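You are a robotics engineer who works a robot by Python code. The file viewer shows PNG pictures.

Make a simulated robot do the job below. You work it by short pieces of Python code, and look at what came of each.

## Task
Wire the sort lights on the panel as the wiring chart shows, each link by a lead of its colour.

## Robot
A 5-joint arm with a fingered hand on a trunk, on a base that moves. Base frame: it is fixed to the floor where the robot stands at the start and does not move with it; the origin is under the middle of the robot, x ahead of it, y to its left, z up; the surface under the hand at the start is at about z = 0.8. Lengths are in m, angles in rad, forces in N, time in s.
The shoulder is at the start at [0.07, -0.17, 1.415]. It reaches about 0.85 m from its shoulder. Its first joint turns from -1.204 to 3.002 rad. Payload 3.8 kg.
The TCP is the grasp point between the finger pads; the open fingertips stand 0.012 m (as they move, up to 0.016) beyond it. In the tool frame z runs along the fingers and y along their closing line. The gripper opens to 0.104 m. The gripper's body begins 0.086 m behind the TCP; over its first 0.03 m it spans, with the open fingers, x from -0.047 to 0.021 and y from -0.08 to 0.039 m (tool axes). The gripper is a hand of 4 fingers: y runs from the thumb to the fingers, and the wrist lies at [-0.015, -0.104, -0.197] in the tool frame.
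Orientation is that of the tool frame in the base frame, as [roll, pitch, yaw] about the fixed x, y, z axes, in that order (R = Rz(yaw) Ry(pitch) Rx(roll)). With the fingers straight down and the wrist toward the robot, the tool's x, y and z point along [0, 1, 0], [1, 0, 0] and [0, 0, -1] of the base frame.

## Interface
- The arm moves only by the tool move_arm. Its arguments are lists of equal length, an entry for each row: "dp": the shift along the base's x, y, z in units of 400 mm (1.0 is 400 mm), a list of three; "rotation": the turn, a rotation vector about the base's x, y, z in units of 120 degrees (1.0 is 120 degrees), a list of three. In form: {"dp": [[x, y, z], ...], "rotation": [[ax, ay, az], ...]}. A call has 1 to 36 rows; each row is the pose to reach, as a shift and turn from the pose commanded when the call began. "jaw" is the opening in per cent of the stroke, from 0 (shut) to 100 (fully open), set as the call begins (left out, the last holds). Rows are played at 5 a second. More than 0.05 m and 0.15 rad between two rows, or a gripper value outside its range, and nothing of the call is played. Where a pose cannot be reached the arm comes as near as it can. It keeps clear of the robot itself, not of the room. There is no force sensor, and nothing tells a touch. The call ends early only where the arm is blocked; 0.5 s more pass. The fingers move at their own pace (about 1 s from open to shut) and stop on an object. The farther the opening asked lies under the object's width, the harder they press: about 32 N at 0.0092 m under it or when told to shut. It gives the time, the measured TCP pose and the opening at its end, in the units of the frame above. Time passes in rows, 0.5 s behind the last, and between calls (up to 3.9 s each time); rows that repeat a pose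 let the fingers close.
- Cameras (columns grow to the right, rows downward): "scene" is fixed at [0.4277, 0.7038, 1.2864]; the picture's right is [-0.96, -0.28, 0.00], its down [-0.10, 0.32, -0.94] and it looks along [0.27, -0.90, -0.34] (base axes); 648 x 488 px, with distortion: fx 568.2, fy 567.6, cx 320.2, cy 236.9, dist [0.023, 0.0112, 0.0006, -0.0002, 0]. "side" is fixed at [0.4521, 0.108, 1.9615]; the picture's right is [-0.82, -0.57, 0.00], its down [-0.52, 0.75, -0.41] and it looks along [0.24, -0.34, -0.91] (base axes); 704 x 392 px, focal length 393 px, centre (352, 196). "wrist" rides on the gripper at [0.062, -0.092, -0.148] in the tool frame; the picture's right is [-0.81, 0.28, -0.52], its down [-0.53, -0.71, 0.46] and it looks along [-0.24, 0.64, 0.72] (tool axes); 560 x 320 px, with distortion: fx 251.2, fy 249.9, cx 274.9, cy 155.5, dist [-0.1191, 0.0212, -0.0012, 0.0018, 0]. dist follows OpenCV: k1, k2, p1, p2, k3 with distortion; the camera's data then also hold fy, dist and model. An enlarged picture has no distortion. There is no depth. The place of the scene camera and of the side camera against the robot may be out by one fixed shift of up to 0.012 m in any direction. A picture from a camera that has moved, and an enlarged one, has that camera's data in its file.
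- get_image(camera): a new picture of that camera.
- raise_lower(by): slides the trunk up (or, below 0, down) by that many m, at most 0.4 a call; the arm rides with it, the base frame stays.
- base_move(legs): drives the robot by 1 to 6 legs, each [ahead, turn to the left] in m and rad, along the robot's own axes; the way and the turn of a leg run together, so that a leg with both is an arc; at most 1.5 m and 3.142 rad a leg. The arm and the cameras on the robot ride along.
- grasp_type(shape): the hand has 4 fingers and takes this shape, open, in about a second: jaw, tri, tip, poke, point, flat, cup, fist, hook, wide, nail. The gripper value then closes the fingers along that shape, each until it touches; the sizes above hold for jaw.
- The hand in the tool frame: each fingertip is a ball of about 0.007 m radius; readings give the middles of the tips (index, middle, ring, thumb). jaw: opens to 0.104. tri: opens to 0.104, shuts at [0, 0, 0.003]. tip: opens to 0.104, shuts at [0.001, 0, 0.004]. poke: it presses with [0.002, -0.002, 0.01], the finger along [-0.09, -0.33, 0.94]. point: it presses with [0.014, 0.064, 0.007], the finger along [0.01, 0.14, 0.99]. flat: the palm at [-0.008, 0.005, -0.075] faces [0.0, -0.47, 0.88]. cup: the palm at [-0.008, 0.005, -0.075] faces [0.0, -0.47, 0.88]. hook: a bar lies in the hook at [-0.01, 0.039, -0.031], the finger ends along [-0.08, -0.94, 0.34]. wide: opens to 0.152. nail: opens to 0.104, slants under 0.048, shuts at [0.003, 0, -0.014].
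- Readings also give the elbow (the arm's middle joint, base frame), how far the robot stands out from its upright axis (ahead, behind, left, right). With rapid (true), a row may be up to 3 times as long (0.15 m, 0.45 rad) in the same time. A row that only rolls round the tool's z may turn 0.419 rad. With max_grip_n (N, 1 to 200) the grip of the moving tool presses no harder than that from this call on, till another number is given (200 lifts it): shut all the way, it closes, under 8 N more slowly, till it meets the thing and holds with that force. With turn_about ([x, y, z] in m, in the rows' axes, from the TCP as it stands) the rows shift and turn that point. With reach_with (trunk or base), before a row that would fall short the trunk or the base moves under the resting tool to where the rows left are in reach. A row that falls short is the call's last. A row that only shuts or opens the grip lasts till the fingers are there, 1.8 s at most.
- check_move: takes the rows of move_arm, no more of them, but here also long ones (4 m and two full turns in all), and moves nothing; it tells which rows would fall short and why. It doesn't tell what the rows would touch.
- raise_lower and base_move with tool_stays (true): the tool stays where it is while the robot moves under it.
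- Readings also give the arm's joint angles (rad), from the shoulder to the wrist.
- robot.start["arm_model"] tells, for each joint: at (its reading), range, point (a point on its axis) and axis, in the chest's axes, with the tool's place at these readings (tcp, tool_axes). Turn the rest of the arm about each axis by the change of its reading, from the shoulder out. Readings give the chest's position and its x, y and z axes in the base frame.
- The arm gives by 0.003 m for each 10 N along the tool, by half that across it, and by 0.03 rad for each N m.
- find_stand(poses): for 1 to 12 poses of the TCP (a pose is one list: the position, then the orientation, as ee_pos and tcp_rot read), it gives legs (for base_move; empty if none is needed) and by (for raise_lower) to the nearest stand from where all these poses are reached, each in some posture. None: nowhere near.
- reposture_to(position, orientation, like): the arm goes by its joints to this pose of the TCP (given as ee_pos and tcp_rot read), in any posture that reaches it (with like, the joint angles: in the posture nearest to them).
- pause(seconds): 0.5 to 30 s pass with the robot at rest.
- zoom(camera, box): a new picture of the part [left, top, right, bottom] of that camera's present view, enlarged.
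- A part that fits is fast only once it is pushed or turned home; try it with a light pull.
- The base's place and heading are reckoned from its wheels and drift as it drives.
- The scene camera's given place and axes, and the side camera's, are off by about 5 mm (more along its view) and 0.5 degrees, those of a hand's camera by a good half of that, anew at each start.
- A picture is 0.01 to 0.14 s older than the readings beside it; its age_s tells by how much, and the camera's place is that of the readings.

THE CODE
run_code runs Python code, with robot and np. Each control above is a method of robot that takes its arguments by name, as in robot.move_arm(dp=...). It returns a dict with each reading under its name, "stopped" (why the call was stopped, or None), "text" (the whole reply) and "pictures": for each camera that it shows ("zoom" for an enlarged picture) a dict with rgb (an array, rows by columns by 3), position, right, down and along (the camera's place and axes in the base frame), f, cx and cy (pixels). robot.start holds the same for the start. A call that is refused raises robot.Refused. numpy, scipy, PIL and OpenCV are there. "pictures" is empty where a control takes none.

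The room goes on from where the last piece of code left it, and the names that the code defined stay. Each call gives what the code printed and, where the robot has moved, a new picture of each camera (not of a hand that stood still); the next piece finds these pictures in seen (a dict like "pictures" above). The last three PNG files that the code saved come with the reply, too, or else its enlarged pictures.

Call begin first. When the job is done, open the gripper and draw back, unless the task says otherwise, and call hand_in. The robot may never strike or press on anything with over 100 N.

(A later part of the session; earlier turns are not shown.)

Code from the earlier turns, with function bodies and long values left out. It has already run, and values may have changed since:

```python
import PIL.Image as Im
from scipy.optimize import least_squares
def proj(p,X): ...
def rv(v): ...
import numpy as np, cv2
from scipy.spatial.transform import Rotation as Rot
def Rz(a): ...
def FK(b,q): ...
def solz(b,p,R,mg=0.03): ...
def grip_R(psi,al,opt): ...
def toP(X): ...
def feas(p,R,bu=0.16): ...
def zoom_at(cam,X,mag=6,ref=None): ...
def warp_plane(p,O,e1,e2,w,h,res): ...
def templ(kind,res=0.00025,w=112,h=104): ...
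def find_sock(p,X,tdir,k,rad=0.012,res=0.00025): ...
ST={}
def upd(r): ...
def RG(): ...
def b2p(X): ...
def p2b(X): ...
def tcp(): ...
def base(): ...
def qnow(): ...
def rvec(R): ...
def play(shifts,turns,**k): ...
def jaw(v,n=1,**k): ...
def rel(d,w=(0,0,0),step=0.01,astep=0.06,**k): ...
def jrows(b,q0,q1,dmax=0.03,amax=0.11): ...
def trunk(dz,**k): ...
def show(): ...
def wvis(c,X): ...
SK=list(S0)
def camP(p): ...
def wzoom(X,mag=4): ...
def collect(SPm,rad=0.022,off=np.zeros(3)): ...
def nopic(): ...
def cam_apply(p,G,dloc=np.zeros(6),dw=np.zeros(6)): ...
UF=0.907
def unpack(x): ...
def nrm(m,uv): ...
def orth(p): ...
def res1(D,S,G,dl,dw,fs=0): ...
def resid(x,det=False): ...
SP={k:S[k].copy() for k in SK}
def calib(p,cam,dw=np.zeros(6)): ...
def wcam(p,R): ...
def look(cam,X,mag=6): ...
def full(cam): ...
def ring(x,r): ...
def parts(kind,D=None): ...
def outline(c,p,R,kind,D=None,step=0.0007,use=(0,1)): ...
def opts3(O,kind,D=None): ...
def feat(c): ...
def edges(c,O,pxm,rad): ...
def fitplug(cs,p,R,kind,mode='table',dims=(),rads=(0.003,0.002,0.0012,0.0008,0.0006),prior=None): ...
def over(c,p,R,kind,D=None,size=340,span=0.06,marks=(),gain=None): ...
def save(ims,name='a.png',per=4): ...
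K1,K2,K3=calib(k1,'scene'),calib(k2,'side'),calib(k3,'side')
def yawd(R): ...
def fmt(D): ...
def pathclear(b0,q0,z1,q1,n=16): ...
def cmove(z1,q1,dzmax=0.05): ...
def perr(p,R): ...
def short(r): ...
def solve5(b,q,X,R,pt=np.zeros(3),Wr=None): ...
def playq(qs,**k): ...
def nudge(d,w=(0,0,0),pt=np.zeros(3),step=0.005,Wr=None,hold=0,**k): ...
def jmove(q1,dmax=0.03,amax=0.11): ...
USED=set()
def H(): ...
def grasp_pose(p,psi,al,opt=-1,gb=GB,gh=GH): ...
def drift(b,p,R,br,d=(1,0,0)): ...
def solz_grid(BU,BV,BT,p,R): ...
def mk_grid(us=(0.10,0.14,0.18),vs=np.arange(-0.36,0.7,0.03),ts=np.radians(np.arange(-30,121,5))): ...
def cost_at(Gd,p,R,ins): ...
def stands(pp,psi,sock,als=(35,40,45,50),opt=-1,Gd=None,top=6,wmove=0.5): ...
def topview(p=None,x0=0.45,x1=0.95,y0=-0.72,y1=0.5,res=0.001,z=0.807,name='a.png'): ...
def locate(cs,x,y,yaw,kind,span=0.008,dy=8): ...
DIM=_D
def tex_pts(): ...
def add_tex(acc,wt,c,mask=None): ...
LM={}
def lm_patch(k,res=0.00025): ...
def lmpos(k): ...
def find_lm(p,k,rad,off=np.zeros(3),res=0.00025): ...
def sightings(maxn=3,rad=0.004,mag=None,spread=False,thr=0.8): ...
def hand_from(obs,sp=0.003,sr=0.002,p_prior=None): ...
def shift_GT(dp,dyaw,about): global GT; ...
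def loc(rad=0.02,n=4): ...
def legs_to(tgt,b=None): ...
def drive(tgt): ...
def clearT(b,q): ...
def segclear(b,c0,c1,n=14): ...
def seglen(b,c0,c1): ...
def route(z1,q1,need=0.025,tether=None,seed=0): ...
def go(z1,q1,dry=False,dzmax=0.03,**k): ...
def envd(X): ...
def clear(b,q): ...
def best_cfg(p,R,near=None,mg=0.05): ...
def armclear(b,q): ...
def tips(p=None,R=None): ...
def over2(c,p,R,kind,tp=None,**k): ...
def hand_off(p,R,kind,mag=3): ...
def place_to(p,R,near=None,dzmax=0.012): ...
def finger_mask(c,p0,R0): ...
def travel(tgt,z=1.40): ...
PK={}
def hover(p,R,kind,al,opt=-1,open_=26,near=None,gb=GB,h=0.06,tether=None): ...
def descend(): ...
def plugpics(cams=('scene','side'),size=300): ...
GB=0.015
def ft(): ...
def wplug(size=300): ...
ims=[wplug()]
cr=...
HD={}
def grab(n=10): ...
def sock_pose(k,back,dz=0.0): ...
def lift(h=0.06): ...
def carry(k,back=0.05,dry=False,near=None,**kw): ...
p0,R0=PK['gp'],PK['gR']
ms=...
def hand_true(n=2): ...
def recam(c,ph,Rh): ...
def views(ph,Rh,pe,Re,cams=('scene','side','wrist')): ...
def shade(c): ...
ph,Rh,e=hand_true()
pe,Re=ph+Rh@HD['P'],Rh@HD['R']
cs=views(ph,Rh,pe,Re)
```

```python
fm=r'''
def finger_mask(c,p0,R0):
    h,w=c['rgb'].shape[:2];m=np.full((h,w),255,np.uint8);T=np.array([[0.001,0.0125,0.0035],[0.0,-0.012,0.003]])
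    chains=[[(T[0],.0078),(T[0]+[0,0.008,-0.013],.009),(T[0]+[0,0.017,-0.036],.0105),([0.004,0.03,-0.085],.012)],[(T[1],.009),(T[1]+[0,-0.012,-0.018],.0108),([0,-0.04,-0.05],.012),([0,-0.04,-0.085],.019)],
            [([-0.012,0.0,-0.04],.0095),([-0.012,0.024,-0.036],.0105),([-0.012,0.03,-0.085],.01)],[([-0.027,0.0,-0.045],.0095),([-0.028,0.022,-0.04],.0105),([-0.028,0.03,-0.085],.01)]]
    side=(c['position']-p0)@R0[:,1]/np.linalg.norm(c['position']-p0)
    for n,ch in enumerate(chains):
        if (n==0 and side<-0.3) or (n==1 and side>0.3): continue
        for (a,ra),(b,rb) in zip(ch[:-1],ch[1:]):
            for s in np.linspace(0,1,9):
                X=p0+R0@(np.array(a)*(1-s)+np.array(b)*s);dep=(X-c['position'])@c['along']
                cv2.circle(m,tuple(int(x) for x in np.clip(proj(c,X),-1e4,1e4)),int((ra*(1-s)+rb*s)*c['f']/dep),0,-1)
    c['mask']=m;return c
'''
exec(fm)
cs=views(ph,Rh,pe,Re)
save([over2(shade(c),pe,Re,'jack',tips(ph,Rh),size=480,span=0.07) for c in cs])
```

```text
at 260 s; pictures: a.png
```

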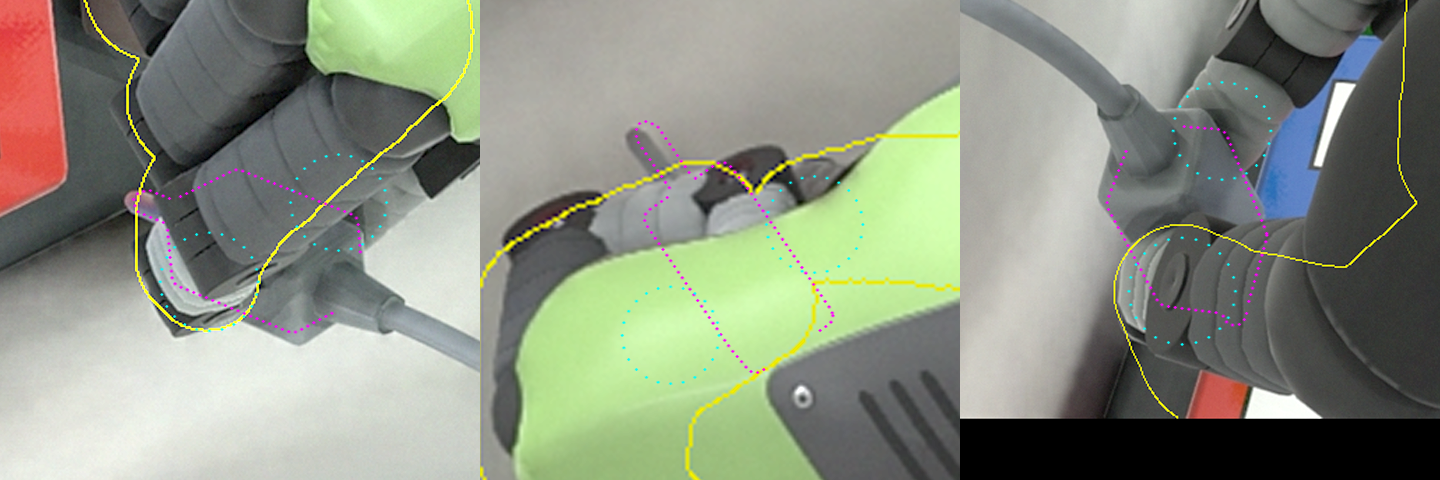

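```python
v2=r'''
BOOT=dict(bl=0.011,b0=0.0042,b1=0.0028)
_parts0=parts
def parts(kind,D=None):
    D=D or DIM[kind];P=_parts0(kind,D);P[2]=np.vstack([ring(-D['L'],D['b0']),ring(-D['L']-D['bl'],D['b1'])]);return P
def outline(c,p,R,kind,D=None,step=0.0007,use=(0,1,2)):
    Ps=parts(kind,D);uv=[proj(c,p+P@R.T) for P in Ps];H=[cv2.convexHull(u.astype(np.float32),returnPoints=False)[:,0] for u in uv]
    pxm=c['f']/((p-c['position'])@c['along']);out=[];front=(c['position']-p)@R[:,0]>0;rear=(c['position']-p)@R[:,0]<-0.03
    for a in use:
        h=H[a];u=uv[a];cen=u[h].mean(0);acc=0;st=step*(0.5 if a==1 and kind!='usb' else 1)
        for i,j in zip(h,np.roll(h,-1)):
            e=u[j]-u[i];l=np.linalg.norm(e)
            if l<1e-6: continue
            n=np.array([e[1],-e[0]])/l
            if n@(u[i]-cen)<0: n=-n
            while acc<l:
                s=acc/l;acc+=st*pxm;x=u[i]+s*e
                if a==1 and (Ps[1][i,0]+Ps[1][j,0])<1e-6: continue
                if a==2 and i<24 and j<24: continue
                if any(cv2.pointPolygonTest(uv[b][H[b]].astype(np.float32),(float(x[0]),float(x[1])),True)>-0.0003*pxm for b in range(3) if b!=a and not(a==1 and b==0 and front) and not(a==2 and b==0 and rear)): continue
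                out.append((a,i,j,s,*x,*n))
            acc-=l
    return np.array(out),pxm
PAN=[]
def panels(cs,p,R,kind,size=480,span=0.07,name='a.png',draw=True,marks=(),cen3=None):
    PAN.clear();ims=[]
    for c in cs:
        pxm=c['f']/((p-c['position'])@c['along']);s=size/(span*pxm);cen=proj(c,p-0.010*R[:,0] if cen3 is None else cen3)
        A=np.array([[s,0,size/2-s*cen[0]],[0,s,size/2-s*cen[1]]]);im=cv2.warpAffine(np.asarray(c['rgb']).astype(np.uint8),A,(size,size),flags=cv2.INTER_CUBIC)
        im=(255*np.clip(im/max(50,np.percentile(im,97)),0,1)**0.8).astype(np.uint8)
        if draw:
            O,_=outline(c,p,R,kind,step=0.0012)
            for o in O:
                x=A[:,:2]@o[4:6]+A[:,2];m=c.get('mask');hid=m is not None and m[int(np.clip(o[5],0,m.shape[0]-1)),int(np.clip(o[4],0,m.shape[1]-1))]==0
                cv2.circle(im,(int(x[0]*16),int(x[1]*16)),8 if hid else 15,(255,160,0) if hid else (255,0,255),-1,cv2.LINE_AA,4)
        for X in marks:
            x=A[:,:2]@proj(c,X)+A[:,2];cv2.drawMarker(im,(int(round(x[0])),int(round(x[1]))),(0,255,255),cv2.MARKER_CROSS,11,1)
        PAN.append((c,A,size));ims.append(im)
    if name: save(ims,name)
    return ims
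def clk(x,y):
    c,A,size=PAN[int(x//PAN[0][2])];return c,(np.array([x%size,y])-A[:,2])/A[0,0]
def ang(R):
    y,p_,r=Rot.from_matrix(R).as_euler('ZYX',degrees=True);return 'yaw %.1f nose-up %.1f roll %.1f'%(y,-p_,r)
'''
exec(v2)
for k in DIM: DIM[k].update(BOOT)
ims=[]
pg,Rg_=np.array([0.6628,0.1484,0.807]),Rz(np.radians(-112.6))
for pp,RR,kind,c2 in ((np.array([0.5594,0.1396,0.807]),Rz(np.radians(-122.8)),'dc',[K1,K3]),(np.array([0.5225,0.1632,0.807]),Rz(np.radians(-122.8)),'dc',[K1,K3]),(np.array([0.7033,0.1316,0.807]),Rg_,'usb',[look('scene',pg),K2])):
    p_,R_,D,q=fitplug(c2,pp,RR,kind,'table',dims=('bl','b0','b1'),rads=(0.001,0.0008,0.0006));print(fmt(D),q);ims+=[over(c2[0],p_,R_,kind,D)]
save(ims,'b.png')
p1,R1,D,q=fitplug(cs,pe,Re,'jack','free');print((p1-pe)*1e3,ang(R1),ang(Re),q)
panels(cs,p1,R1,'jack');
```

```text
{'L': 26.2, 'w': 14.3, 'h': 13.8, 'rr': 1.5, 'pl': 10.0, 'pw': 5.5, 'ph': 5.5, 'bl': 11.5, 'b0': 4.5, 'b1': 2.8} [0.97, 0.68]
{'L': 26.2, 'w': 14.3, 'h': 13.8, 'rr': 1.5, 'pl': 10.0, 'pw': 5.5, 'ph': 5.5, 'bl': 11.5, 'b0': 4.5, 'b1': 2.8} [0.97, 0.66]
{'L': 26.2, 'w': 14.3, 'h': 13.8, 'rr': 1.5, 'pl': 13.2, 'pw': 12.0, 'ph': 8.0, 'cl': 3.0, 'ch': 2.0, 'bl': 11.3, 'b0': 4.5, 'b1': 2.9} [0.91, 0.82]
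[-1.9214  1.3527  0.8095] yaw 1.6 nose-up 5.1 roll -2.2 yaw -0.2 nose-up 0.1 roll -0.0 [0.36, 0.1, 0.46]
at 260 s; pictures: b.png, a.png
```

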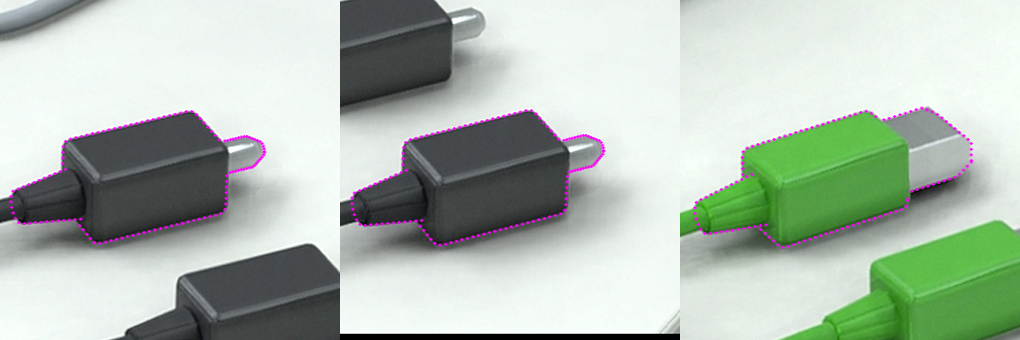

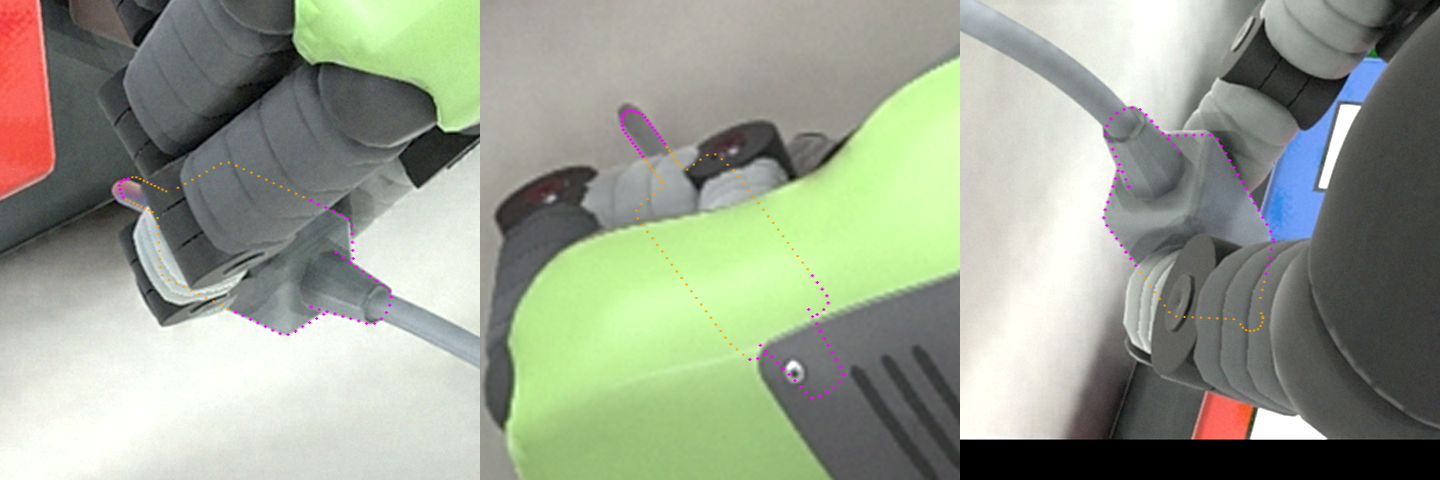

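```python
for k in DIM: DIM[k].update(bl=0.0114,b0=0.0045,b1=0.0028)
fm=fm.replace("([-0.028,0.03,-0.085],.01)]]","([-0.028,0.03,-0.085],.01)],[([0.0,0.025,-0.088],.016),([-0.003,-0.05,-0.135],.026)],[([-0.026,0.025,-0.088],.016),([-0.025,-0.05,-0.135],.026)],[([-0.015,-0.0714,-0.1533],.038),([-0.015,-0.1045,-0.1973],.045)]]").replace("(n==1 and side>0.3)","(n==1 and side>0.3) or (n>3 and c['cam']=='wrist')")
exec(fm)
ins=r'''
def fitheld(cs,p,R,kind,rads=(0.003,0.002,0.0012,0.0008,0.0006),sp=0.003,sr=0.12):
    p=np.array(p,float);p0,R0=p-GB*R[:,0],R.copy();wo=np.zeros(3);cs=list(cs);base_pos=[c['position'].copy() for c in cs]
    def cc(c,i,w): return dict(c,position=base_pos[i]+w) if c['cam']=='wrist' else c
    for c in cs: feat(c)
    for rad in rads:
        data=[]
        for i,c in enumerate(cs):
            c2=cc(c,i,wo);O,pxm=outline(c2,p,R,kind);off,w=edges(c2,O,pxm,rad);data.append((i,c,O,pxm,off,w,opts3(O,kind)))
        def get(x): return p+x[:3],rv(x[3:6]/0.015)@R,wo+x[6:]
        def f(x):
            p2,R2,w2=get(x);r=[w*(((proj(cc(c,i,w2),p2+X@R2.T)-O[:,4:6])*O[:,6:8]).sum(1)-off)/pxm/(rad/4) for i,c,O,pxm,off,w,X in data]
            return np.concatenate(r+[w2/0.0008,(p2-GB*R2[:,0]-p0)/sp,rvec(R2@R0.T)/sr])
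        o=least_squares(f,np.zeros(9),loss='cauchy',x_scale=0.001,max_nfev=15);p,R,wo=get(o.x)
    out=[cc(c,i,wo) for i,c in enumerate(cs)];q=[]
    for c in out:
        O,pxm=outline(c,p,R,kind);off,w=edges(c,O,pxm,0.001);q.append('%d/%d'%(((np.abs(off/pxm)<0.0003)&(w>0)).sum(),(w>0).sum()))
    return p,R,out,q,wo
def held(): p0,R0=tcp();return p0+R0@HD['P'],R0@HD['R']
def sethold(p,R): p0,R0=tcp();HD.update(P=R0.T@(p-p0),R=R0.T@R)
def report(k):
    p,R=held();t=p+DIM[HD['kind']]['pl']*R[:,0]
    print('tip-socket (u,v,z) mm',np.round((t-SP[k])*1e3,1),'face',np.round((p-SP[k])*1e3,1),ang(R))
def measure(k=None,cams=('scene','side','wrist'),size=440,name='a.png',**kw):
    ph,Rh=tcp();pe,Re=held();cs=views(ph,Rh,pe,Re,cams)
    if k is not None and pe[0]+DIM[HD['kind']]['pl']>UF-0.001:
        for c in cs:   # hide the part of the pin that is inside the socket
            Q=proj(c,np.array([[x,pe[1]+a,pe[2]+b] for x in(UF+0.0005,UF+0.02) for a in(-.007,.007) for b in(-.005,.005)]))
            cv2.fillConvexPoly(c['mask'],cv2.convexHull(Q.astype(np.int32)),0)
    p,R,cs,q,wo=fitheld(cs,pe,Re,HD['kind'],**kw);print('moved in hand',np.round((p-pe)*1e3,1),np.round(np.degrees(rvec(R@Re.T)),1),q,'wrist off',np.round(wo*1e3,1))
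    sethold(p,R);HD['cs']=cs
    if k: report(k)
    return panels(cs,p,R,HD['kind'],size=size,name=name,marks=[SP[k]] if k else ())
def align(k,gap,dz=0.0,dv=0.0):
    """set the trunk for a true plug at mid-travel, then put the pin's tip `gap` before the socket"""
    pl=DIM[HD['kind']]['pl'];z,q=best_cfg(*sock_pose(k,pl*0.7),qnow());b=base();pt=HD['P']+pl*HD['R'][:,0];R=HD['R'].T
    if abs(z-b[3])>0.004:
        n=int(np.ceil(abs(z-b[3])/0.012))
        for i in range(n):
            d=(z-base()[3])/(n-i);t=tcp()[0]+tcp()[1]@pt;trunk(d);t2=tcp()[0]+tcp()[1]@pt
            nudge(t-t2,rvec(R@tcp()[1].T)/(n-i),pt)
    p0,R0=tcp();nudge(SP[k]+[-gap,dv,dz]-(p0+R0@pt),rvec(R@R0.T),pt)
def tipto(k,gap,dv=0.0,dz=0.0,step=0.004):
    pt=HD['P']+DIM[HD['kind']]['pl']*HD['R'][:,0];p0,R0=tcp();nudge(SP[k]+[-gap,dv,dz]-(p0+R0@pt),rvec(HD['R'].T@R0.T),pt,step=step)
'''
exec(ins)
sethold(p1,R1);measure('EC',name=None);align('EC',0.012);measure('EC');print(ft());show()
```

```text
moved in hand [ 1.5 -0.2 -0.9] [-2.6  0.1  1.3] ['85/87', '46/51', '89/97'] wrist off [ 1.4 -1.2 -0.4]
tip-socket (u,v,z) mm [-47.6   2.4   2.9] face [-61.5   1.7   1.7] yaw 3.1 nose-up 4.8 roll -4.7
moved in hand [-3.5  2.6  1.2] [ 0.3  0.2 -3.9] ['69/80', '0/0', '86/100'] wrist off [-0.   3.4 -0.5]
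tip-socket (u,v,z) mm [-14.4   1.9   1. ] face [-28.3   2.7   0.9] yaw -3.5 nose-up 0.3 roll 1.3
w 11.4 index [ 1.1 13.9  4.1] thumb [  0.8 -10.4   2.6]
tcp [0.8662 0.2659 0.8628] base [0.1731 0.0857 1.075 ] hd 51.8 q [-0.625  2.129  1.857 -0.305  1.309] w 0.0114
at 266 s; pictures: scene, wrist, side, a.png
```

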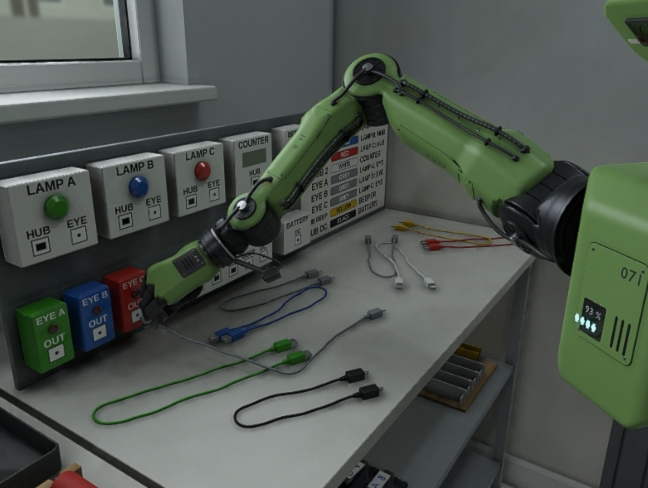

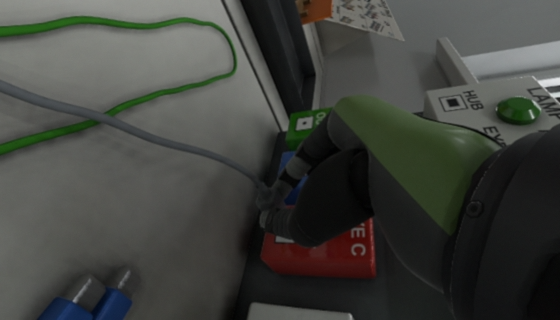

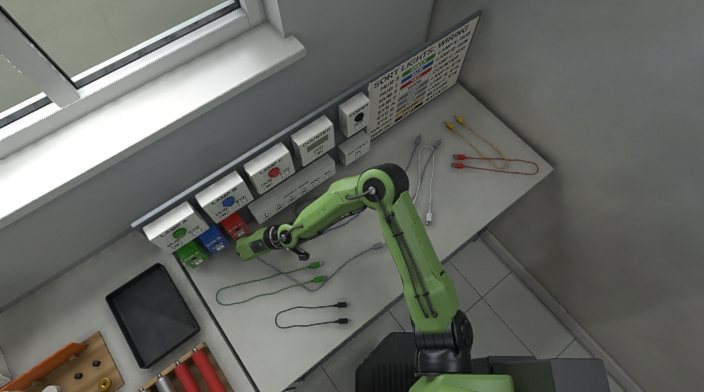

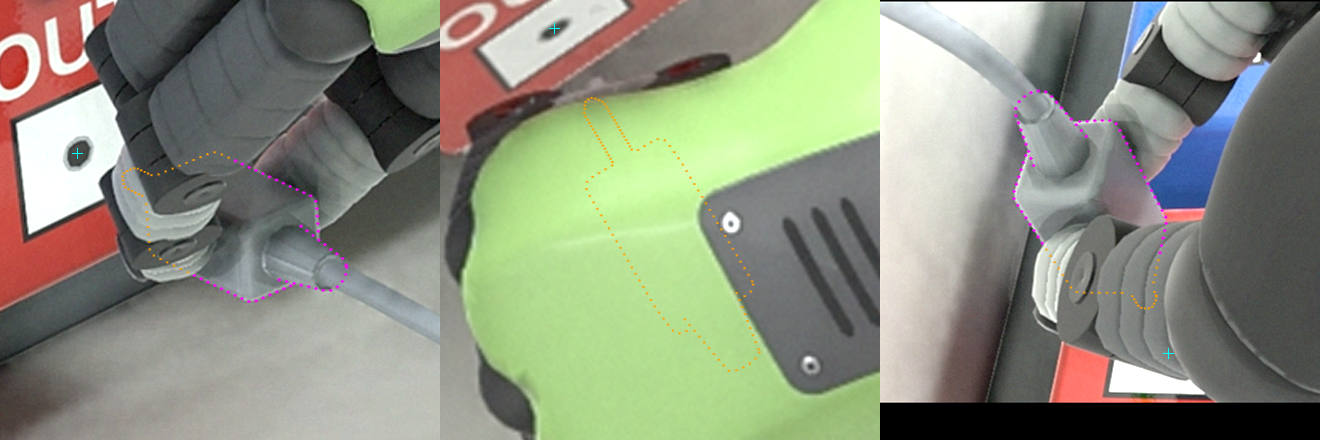

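```python
WM=np.full((320,560),255,np.uint8)
cv2.fillPoly(WM,[np.array([(255,186),(275,178),(300,145),(330,110),(340,95),(375,95),(410,108),(470,133),(500,141),(525,126),(560,120),(560,320),(447,320),(438,292),(398,274),(373,223),(340,237),(300,252),(275,248),(257,238)])],0)
WM[:3]=0;WM[-3:]=0;WM[:,:3]=0;WM[:,-3:]=0;WM=cv2.erode(WM,np.ones((5,5),np.uint8))
LM_BIG=dict(LM)
for k,(X,w,h) in LM_BIG.items():
    n=int(round(w/0.02))
    if n>1:
        for i in range(n): LM['%s#%d'%(k,i)]=(X+[0,w/2-(i+.5)*w/n,0],w/n,h)
LMP={k:lm_patch(k) for k in LM}
ins2=r'''
def sightings(maxn=3,rad=0.004,mag=None,spread=False,thr=0.8,small=False):
    c=wcam(*tcp());ks=[]
    def corners(k):
        w,h=(LM[k][1:] if k in LM else (0.024,0.022));return lmpos(k)+np.array([[0,a*w/2,b*h/2] for a in(-.85,.85) for b in(-.85,.85)])
    for k in [k for k in LM if ('#' not in k if not small else k+'#0' not in LM)]+[k for k in SK if k not in USED]:
        d=lmpos(k)-c['position']
        if d[0]/np.linalg.norm(d)>0.28 and wvis(c,corners(k)).all(): ks.append(k)
    dist=lambda k:np.linalg.norm(lmpos(k)-c['position']);ks.sort(key=dist);obs=[];done=[]
    for it in range(maxn):
        if not ks: break
        k0=max(ks,key=lambda k:min(np.linalg.norm(lmpos(k)-lmpos(j)) for j in done)/dist(k)**1.5) if spread and done else ks[0]
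        z=look('wrist',lmpos(k0),mag or float(np.clip(dist(k0)*10,1.8,3.4)));done.append(k0)
        for k in list(ks):
            uv=proj(z,corners(k))
            if k==k0 or(uv.min()>10 and uv[:,0].max()<549 and uv[:,1].max()<309):
                ks.remove(k);uv,s,Xn=find_lm(z,k,rad)
                if s>thr: obs.append((k,z,uv))
    return obs
def true_hand(n=3):
    """position and turn of the hand by landmarks, if there are enough"""
    obs=sightings(n,0.004,spread=True,thr=0.83,small=True);p1,R1=tcp()
    if len(obs)<2: return None
    ph,Rh,e=hand_from(obs,0.002,0.0025)
    if e[0]<2: return None
    return ph-p1,rvec(Rh@R1.T),e,[k for k,_,_ in obs]
def hand(): p0,R0=tcp();return p0+HD['off'],rv(HD.get('w',np.zeros(3)))@R0
def held(): p0,R0=hand();return p0+R0@HD['P'],R0@HD['R']
def sethold(p,R): p0,R0=hand();HD.update(P=R0.T@(p-p0),R=R0.T@R)
def sock_pose(k,back,dz=0.0):
    R=HD['R'].T;return SP[k]+[-back,0,dz]-R@HD['P']-HD['off'],rv(-HD.get('w',np.zeros(3)))@R
def fitheld(cs,p,R,kind,rads=(0.0025,0.0015,0.001,0.0007,0.0006),sp=0.001,sr=(0.05,0.1,0.05),sw=0.0008):
    p=np.array(p,float);p0,R0=p-GB*R[:,0],R.copy();wo=np.zeros(3);cs=list(cs);base_pos=[c['position'].copy() for c in cs]
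    def cc(c,i,w): return dict(c,position=base_pos[i]+w) if c['cam']=='wrist' else c
    for c in cs: feat(c)
    for rad in rads:
        data=[]
        for i,c in enumerate(cs):
            c2=cc(c,i,wo);O,pxm=outline(c2,p,R,kind);off,w=edges(c2,O,pxm,rad);data.append((i,c,O,pxm,off,w*np.where(O[:,0]==1,1.4,1),opts3(O,kind)))
        def get(x): return p+x[:3],rv(x[3:6]/0.015)@R,wo+x[6:]
        def f(x):
            p2,R2,w2=get(x);r=[]
            for i,c,O,pxm,off,w,X in data:
                e=(((proj(cc(c,i,w2),p2+X@R2.T)-O[:,4:6])*O[:,6:8]).sum(1)-off)/pxm/(rad/3.5);r.append(0.7*w*np.sign(e)*np.sqrt(np.log1p(e*e)))
            return np.concatenate(r+[w2/sw,(p2-GB*R2[:,0]-p0-w2)/sp,rvec(R0.T@R2)/np.array(sr)])
        o=least_squares(f,np.zeros(9),x_scale=0.001,max_nfev=15);p,R,wo=get(o.x)
    out=[cc(c,i,wo) for i,c in enumerate(cs)];q=[]
    for c in out:
        O,pxm=outline(c,p,R,kind);off,w=edges(c,O,pxm,0.001);g=(np.abs(off/pxm)<0.0003)&(w>0);q.append('%d/%d(pin %d)'%(g.sum(),(w>0).sum(),(g&(O[:,0]==1)).sum()))
    return p,R,out,q,wo
def measure(k=None,cams=('scene','side','wrist'),size=440,name='a.png',lm=True,**kw):
    t=true_hand() if lm else None;sw=0.0008
    if t is not None:
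        print('landmarks',t[2],'off',np.round(t[0]*1e3,1),np.round(np.degrees(t[1]),2));HD.update(off=t[0],w=t[1]);sw=0.00025 if t[2][0]>=4 else 0.0005
    ph,Rh=hand();pe,Re=held();cs=views(ph,Rh,pe,Re,cams)
    if k is not None and pe[0]+DIM[HD['kind']]['pl']>UF-0.001:
        for c in cs:
            Q=proj(c,np.array([[x,pe[1]+a,pe[2]+b] for x in(UF+0.0005,UF+0.02) for a in(-.007,.007) for b in(-.005,.005)]))
            cv2.fillConvexPoly(c['mask'],cv2.convexHull(Q.astype(np.int32)),0)
    p,R,cs,q,wo=fitheld(cs,pe,Re,HD['kind'],sw=sw,**kw);HD['off']=HD['off']+wo
    print('moved in hand',np.round((p-pe-wo)*1e3,1),np.round(np.degrees(rvec(R@Re.T)),1),q,'wrist off',np.round(wo*1e3,1))
    sethold(p,R);HD['cs']=cs
    if k: report(k)
    return panels(cs,p,R,HD['kind'],size=size,name=name,marks=[SP[k]] if k else ())
def tipto(k,gap,dv=0.0,dz=0.0,step=0.004,frac=1.0):
    pt=HD['P']+DIM[HD['kind']]['pl']*HD['R'][:,0];p0,R0=hand();nudge(SP[k]+[-gap,dv,dz]-(p0+R0@pt),frac*rvec(HD['R'].T@R0.T),pt,step=step)
def align(k,gap,dz=0.0,dv=0.0):
    pl=DIM[HD['kind']]['pl'];z,q=best_cfg(*sock_pose(k,pl*0.7),qnow());b=base();pt=HD['P']+pl*HD['R'][:,0];R=HD['R'].T
    if abs(z-b[3])>0.004:
        n=int(np.ceil(abs(z-b[3])/0.012))
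        for i in range(n):
            d=(z-base()[3])/(n-i);t=tcp()[0]+tcp()[1]@pt;trunk(d);t2=tcp()[0]+tcp()[1]@pt
            nudge(t-t2,rvec(R@hand()[1].T)/(n-i),pt)
    tipto(k,gap,dv,dz)
'''
exec(ins2)
# back to the first, well seen estimate of the plug in the hand
p0,R0=tcp();pe2,Re2=p0+R0@HD['P'],R0@HD['R'];HD['off']=np.array([0.0014,-0.0012,-0.0004]);HD['w']=np.zeros(3)
sethold(pe2-np.array([-0.0035,0.0026,0.0012]),rv(-np.radians([0.3,0.2,-3.9]))@Re2);print(HD['P'],ang(Rot.from_matrix(grip_R(0,np.radians(42),-1)@HD['R']).as_matrix()))
report('EC');measure('EC');
```

```text
[-0.0078  0.0022  0.0136] yaw 3.3 nose-up 4.8 roll -4.7
tip-socket (u,v,z) mm [-10.8   0.2  -0.2] face [-24.8   0.1  -0.3] yaw 0.4 nose-up 0.5 roll 1.0
landmarks (5, 5, 0.03) off [ 0.7 -0.3 -1. ] [-0.18 -0.18 -0.1 ]
moved in hand [-0.3 -0.5  0.3] [ 1.1 -0.1 -3.8] ['70/78(pin 0)', '0/0(pin 0)', '89/97(pin 0)'] wrist off [ 0.   0.1 -0.1]
tip-socket (u,v,z) mm [-11.8  -0.3  -0.5] face [-25.7   0.6  -0.6] yaw -3.5 nose-up 0.7 roll 1.9
at 266 s; pictures: a.png
```

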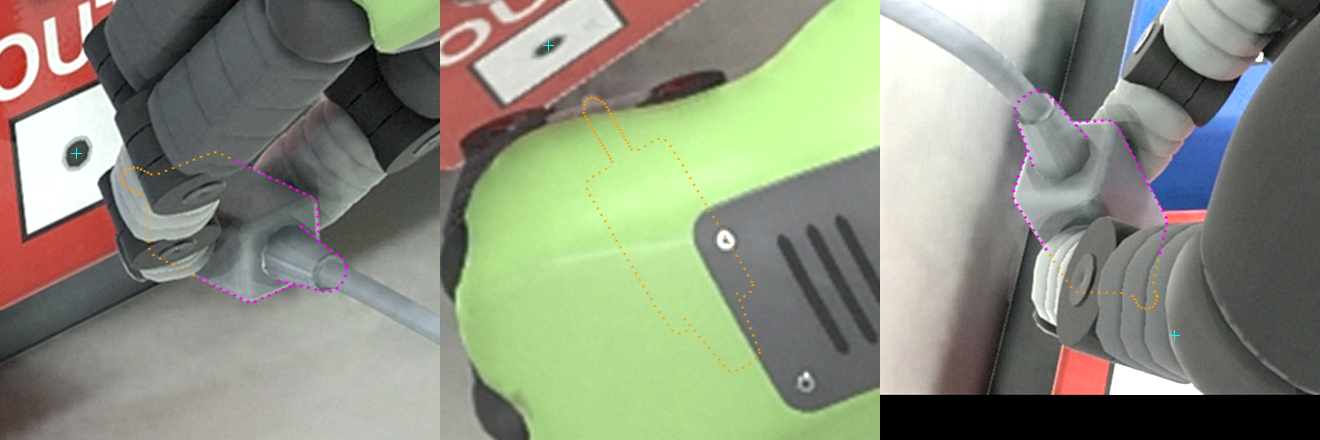

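```python
def inhand(): return 'P %s  %s'%(np.round(HD['P']*1e3,1),ang(grip_R(0,np.radians(HD['al']),-1)@HD['R']))
print(inhand())
pt=HD['P']+0.014*HD['R'][:,0]
nudge([-0.012,0,0.003],[0,np.radians(-9),np.radians(7)],pt)
measure('EC');print(inhand(),ft())
cs=HD['cs'];pe,Re=held()
c0=dict(cs[0]);m=c0['mask'].copy();u,v=proj(c0,pe+0.008*Re[:,0]).astype(int);cv2.circle(m,(int(u),int(v)),30,0,-1);c0['mask']=m
p_,R_,_,q,wo=fitheld([c0,cs[2]],pe,Re,'jack',sw=0.00025);print('rear only',(p_+0.014*R_[:,0]-pe-0.014*Re[:,0])*1e3,ang(R_),q)
```

```text
P [-7.8  1.7 13.1]  yaw -0.5 nose-up 5.2 roll -3.3
moved in hand [0.5 0.3 0.5] [-1.1 -0.7  3. ] ['106/112(pin 46)', '27/46(pin 27)', '89/98(pin 0)'] wrist off [0.8 0.7 0.8]
tip-socket (u,v,z) mm [-23.4   0.2   3.9] face [-37.2  -1.5   2.2] yaw 7.0 nose-up 7.0 roll -2.5
P [-8.5  2.  13.1]  yaw 2.6 nose-up 5.7 roll -4.3 w 11.4 index [ 1.6 12.2  3.4] thumb [ -0.3 -11.7   3. ]
rear only [-0.0366 -0.2267  0.1779] yaw 6.7 nose-up 7.2 roll -2.8 ['58/65(pin 0)', '88/98(pin 0)']
at 268 s; pictures: scene, wrist, side, a.png
```

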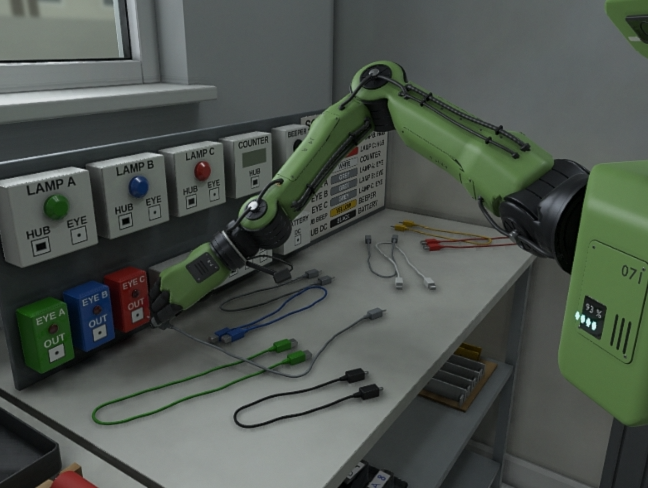

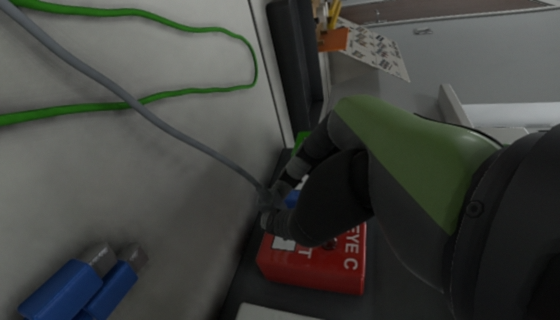

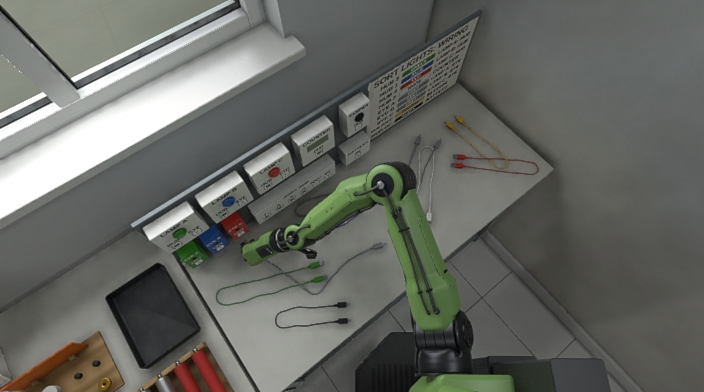

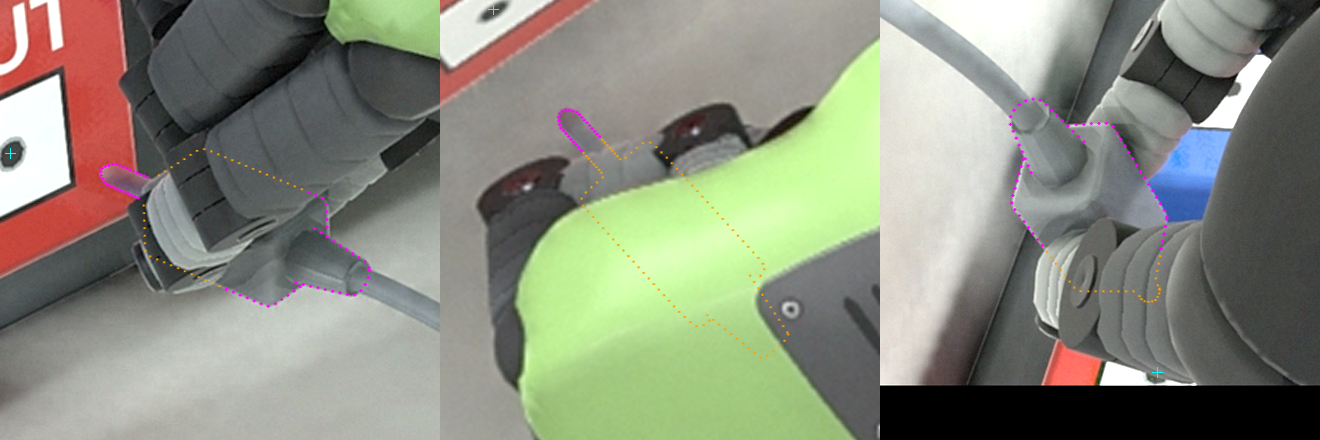

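```python
def wshift(c0,c1):
    """how far the plug moved between two wrist pictures (px of the first), in the camera's own frame"""
    K=lambda c:np.array([[c['f'],0,c['cx']],[0,c['f'],c['cy']],[0,0,1]])
    a=np.asarray(c0['rgb']).mean(2).astype(np.float32);b=cv2.warpPerspective(np.asarray(c1['rgb']).mean(2).astype(np.float32),K(c0)@np.linalg.inv(K(c1)),a.shape[::-1]);return a,b
cw0=HD['cs'][2];ph0=hand();pe0=held()
align('EC',0.004);measure('EC',sp=0.0003,sr=(0.006,0.006,0.006),rads=(0.0015,0.001,0.0007));print(inhand(),ft())
a,b=wshift(cw0,HD['cs'][2]);u,v=proj(cw0,pe0[0]-0.025*pe0[1][:,0]).astype(int)
nm=lambda x:np.clip(x[v-80:v+80,u-80:u+80]/np.percentile(x[v-80:v+80,u-80:u+80],95),0,1)*255
Im.fromarray(cv2.resize(np.dstack([nm(a),nm(b),nm(b)]).astype(np.uint8),None,fx=3,fy=3,interpolation=cv2.INTER_CUBIC)).save('b.png')
```

```text
landmarks (5, 5, 0.03) off [-0.2  0.3  0.3] [-0.04 -0.16 -0.13]
moved in hand [-0.1  0.1 -0.2] [ 0.   0.1 -0.2] ['76/81(pin 0)', '0/0(pin 0)', '83/91(pin 0)'] wrist off [ 0.   0.1 -0.2]
tip-socket (u,v,z) mm [-4.9  1.  -0.6] face [-18.9   1.   -0.8] yaw 0.0 nose-up 0.6 roll 0.3
P [-8.3  2.1 13.2]  yaw 2.4 nose-up 5.6 roll -4.3 w 11.4 index [ 1.6 12.2  3.4] thumb [ -0.3 -11.7   3. ]
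at 269 s; pictures: scene, wrist, side, a.png, b.png
```

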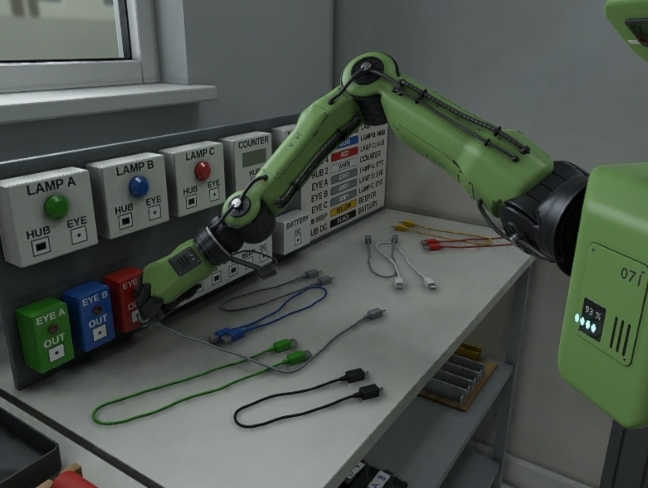

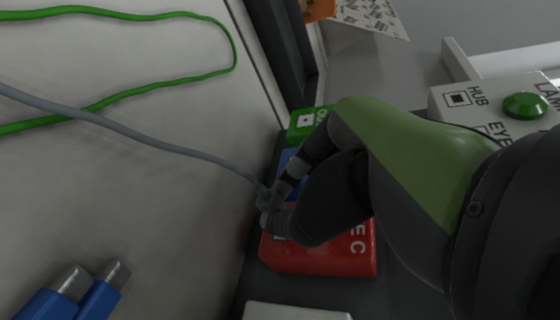

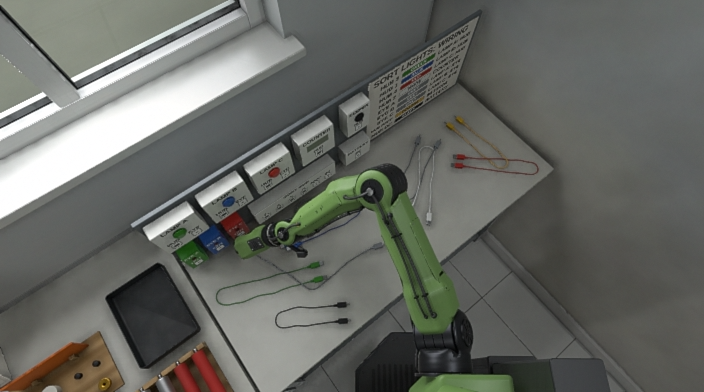

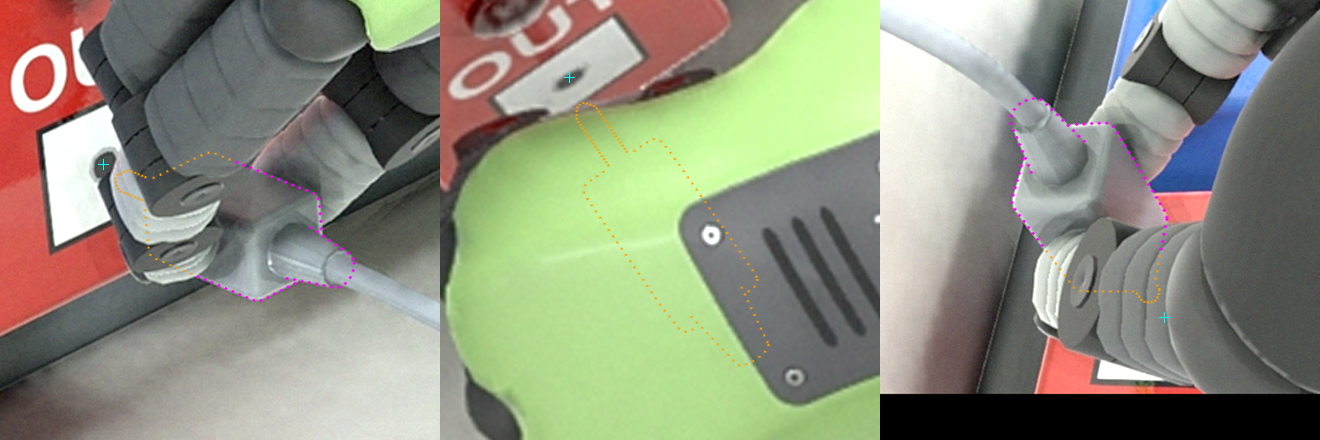

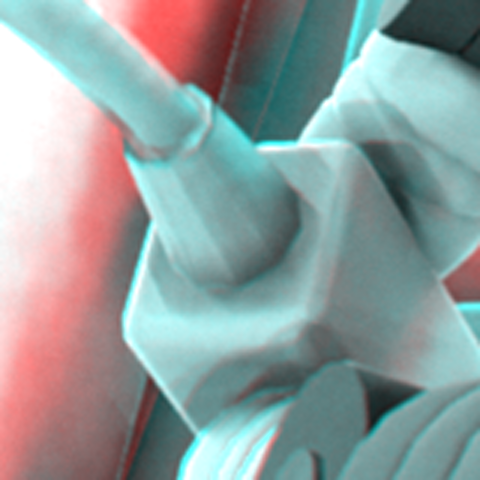

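```python
tipto('EC',0.001);tipto('EC',-0.006,step=0.002)
measure('EC',sp=0.002,sr=(0.05,0.08,0.05));print(inhand(),ft())
```

```text
landmarks (5, 5, 0.02) off [ 1.1 -0.5 -0.9] [-0.18 -0.28 -0.13]
moved in hand [-1.1 -0.3 -0.1] [ 1.   0.  -0.2] ['78/86(pin 0)', '0/0(pin 0)', '87/93(pin 0)'] wrist off [ 0.   0.1 -0.1]
tip-socket (u,v,z) mm [3.6 0.2 0.2] face [-10.4   0.2   0.2] yaw 0.1 nose-up 0.1 roll 0.5
P [-7.4  1.8 12.6]  yaw 2.2 nose-up 5.6 roll -3.3 w 11.8 index [ 1.6 12.2  3.4] thumb [  0.6 -12.1   2.8]
at 271 s; pictures: scene, wrist, side, a.png
```

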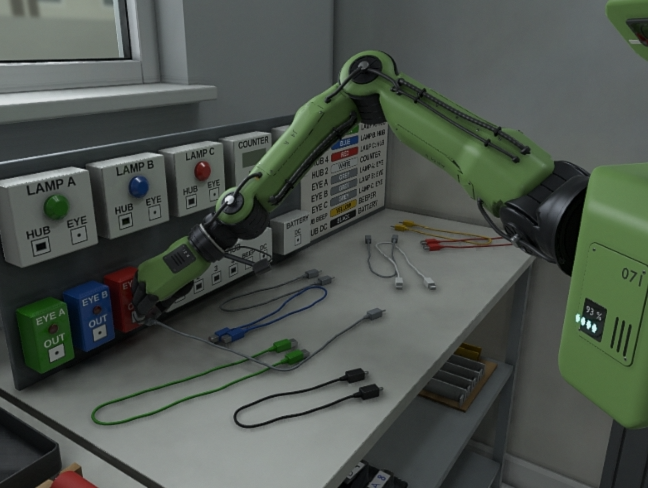

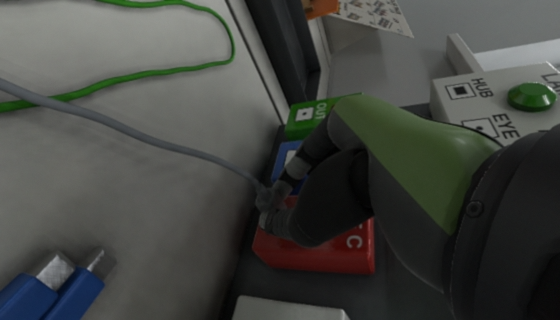

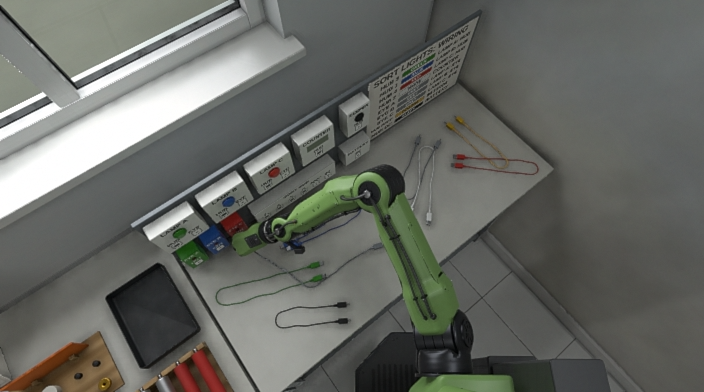

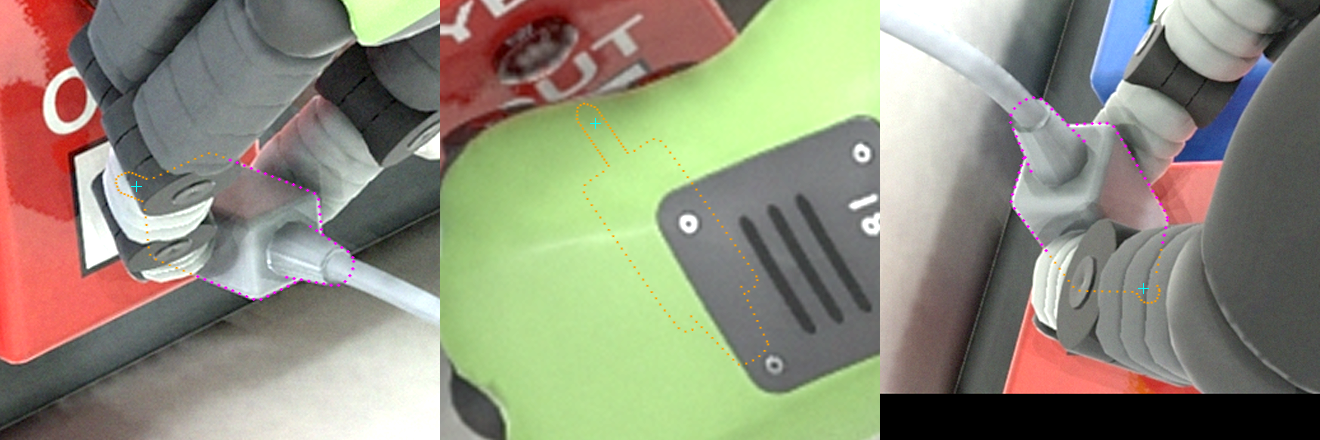

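```python
jaw(0,3,max_grip_n=14)
for i in range(2):
    nudge([0.005,0,0],pt=HD['P'],step=0.002)
    measure('EC',sp=0.002,sr=(0.05,0.08,0.05));print(inhand(),ft())
```

```text
landmarks (6, 6, 0.03) off [ 1.5 -0.1 -0.1] [-0.1  -0.21  0.02]
moved in hand [0.  0.3 0.8] [ 0.  -1.7  1.5] ['77/86(pin 0)', '0/0(pin 0)', '84/96(pin 0)'] wrist off [-0.1  0.1 -0.2]
tip-socket (u,v,z) mm [7.1 0.3 0.2] face [-6.9 -0.1 -0.1] yaw 1.4 nose-up 1.2 roll 0.2
P [-7.9  2.1 12. ]  yaw 3.9 nose-up 7.1 roll -3.4 w 11.9 index [ 1.  12.9  2.5] thumb [  0.4 -12.1   3.3]
landmarks (6, 6, 0.03) off [ 1.3 -0.3  0.2] [-0.15 -0.12 -0.03]
moved in hand [-1.  -0.6 -0.2] [ 2.1 -0.3 -2.3] ['76/85(pin 0)', '0/0(pin 0)', '85/95(pin 0)'] wrist off [-0.   0.1 -0.1]
tip-socket (u,v,z) mm [9.1 0.2 0.4] face [-4.9  0.5  0.1] yaw -1.3 nose-up 1.2 roll 1.6
P [-7.   1.5 11.5]  yaw 1.6 nose-up 7.6 roll -1.0 w 12.0 index [ 1.3 12.2  2.7] thumb [  0.4 -11.4   3.2]
at 273 s; pictures: scene, wrist, side, a.png
```

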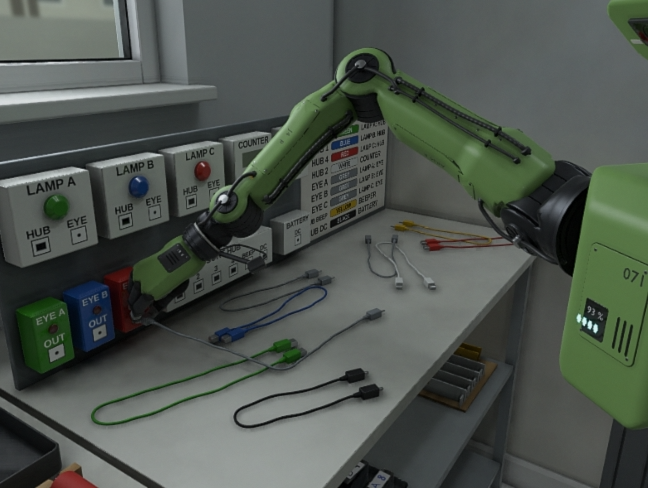

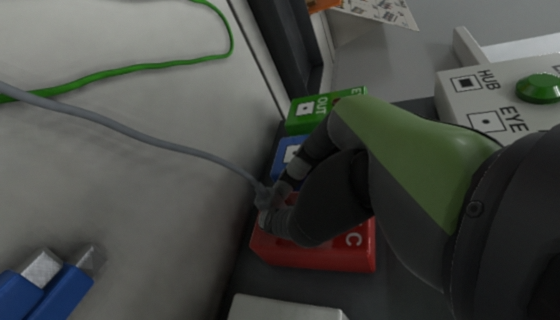

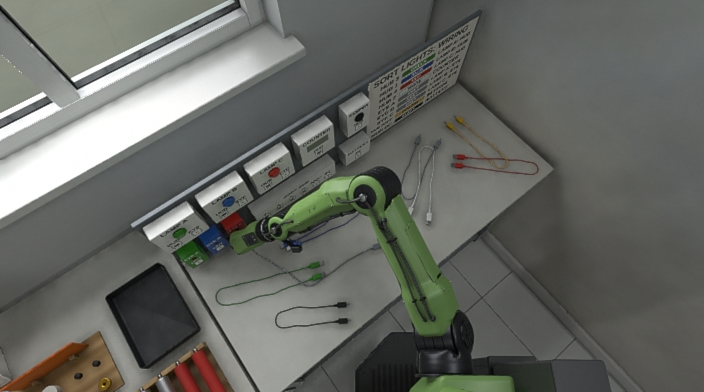

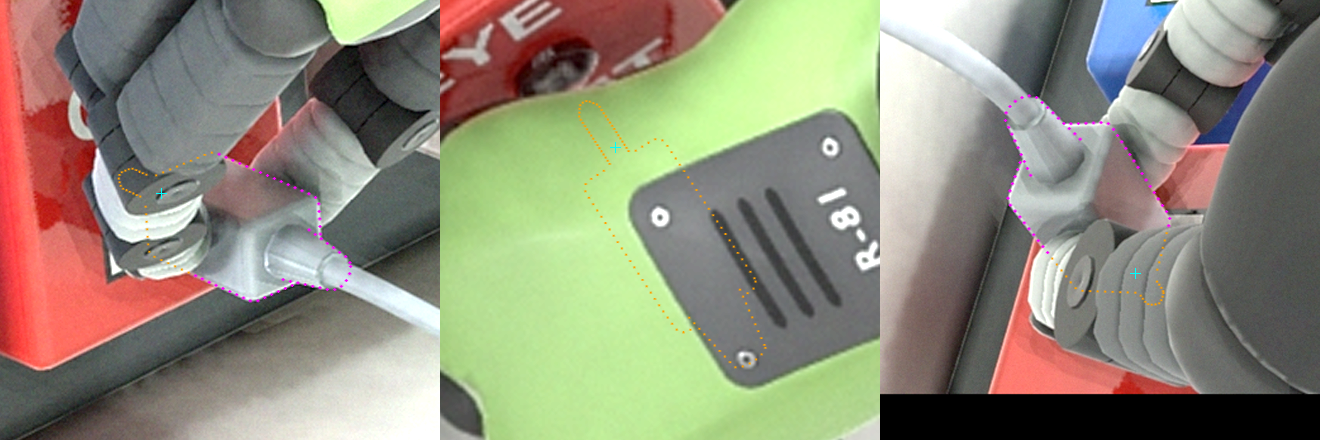

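```python
h0=hand()[0]
nudge([0.004,0,0],pt=HD['P'],step=0.002,hold=2)
measure('EC',sp=0.002,sr=(0.05,0.08,0.05));print(inhand(),ft(),(hand()[0]-h0)*1e3)
```

```text
landmarks (8, 8, 0.04) off [ 1.1 -1.  -0.5] [-0.08 -0.18 -0.07]
moved in hand [-0.2  0.1 -0.1] [0.  0.8 0.9] ['76/84(pin 0)', '0/0(pin 0)', '81/94(pin 0)'] wrist off [ 0.1  0.1 -0. ]
tip-socket (u,v,z) mm [13.   0.2  0.4] face [-1.   0.3  0.3] yaw -0.5 nose-up 0.3 roll 1.4
P [-6.7  1.5 11.5]  yaw 2.5 nose-up 6.7 roll -1.1 w 12.0 index [ 1.3 12.2  2.7] thumb [  0.4 -11.4   3.2] [ 4.0898 -0.1536  0.3376]
at 274 s; pictures: scene, wrist, side, a.png
```

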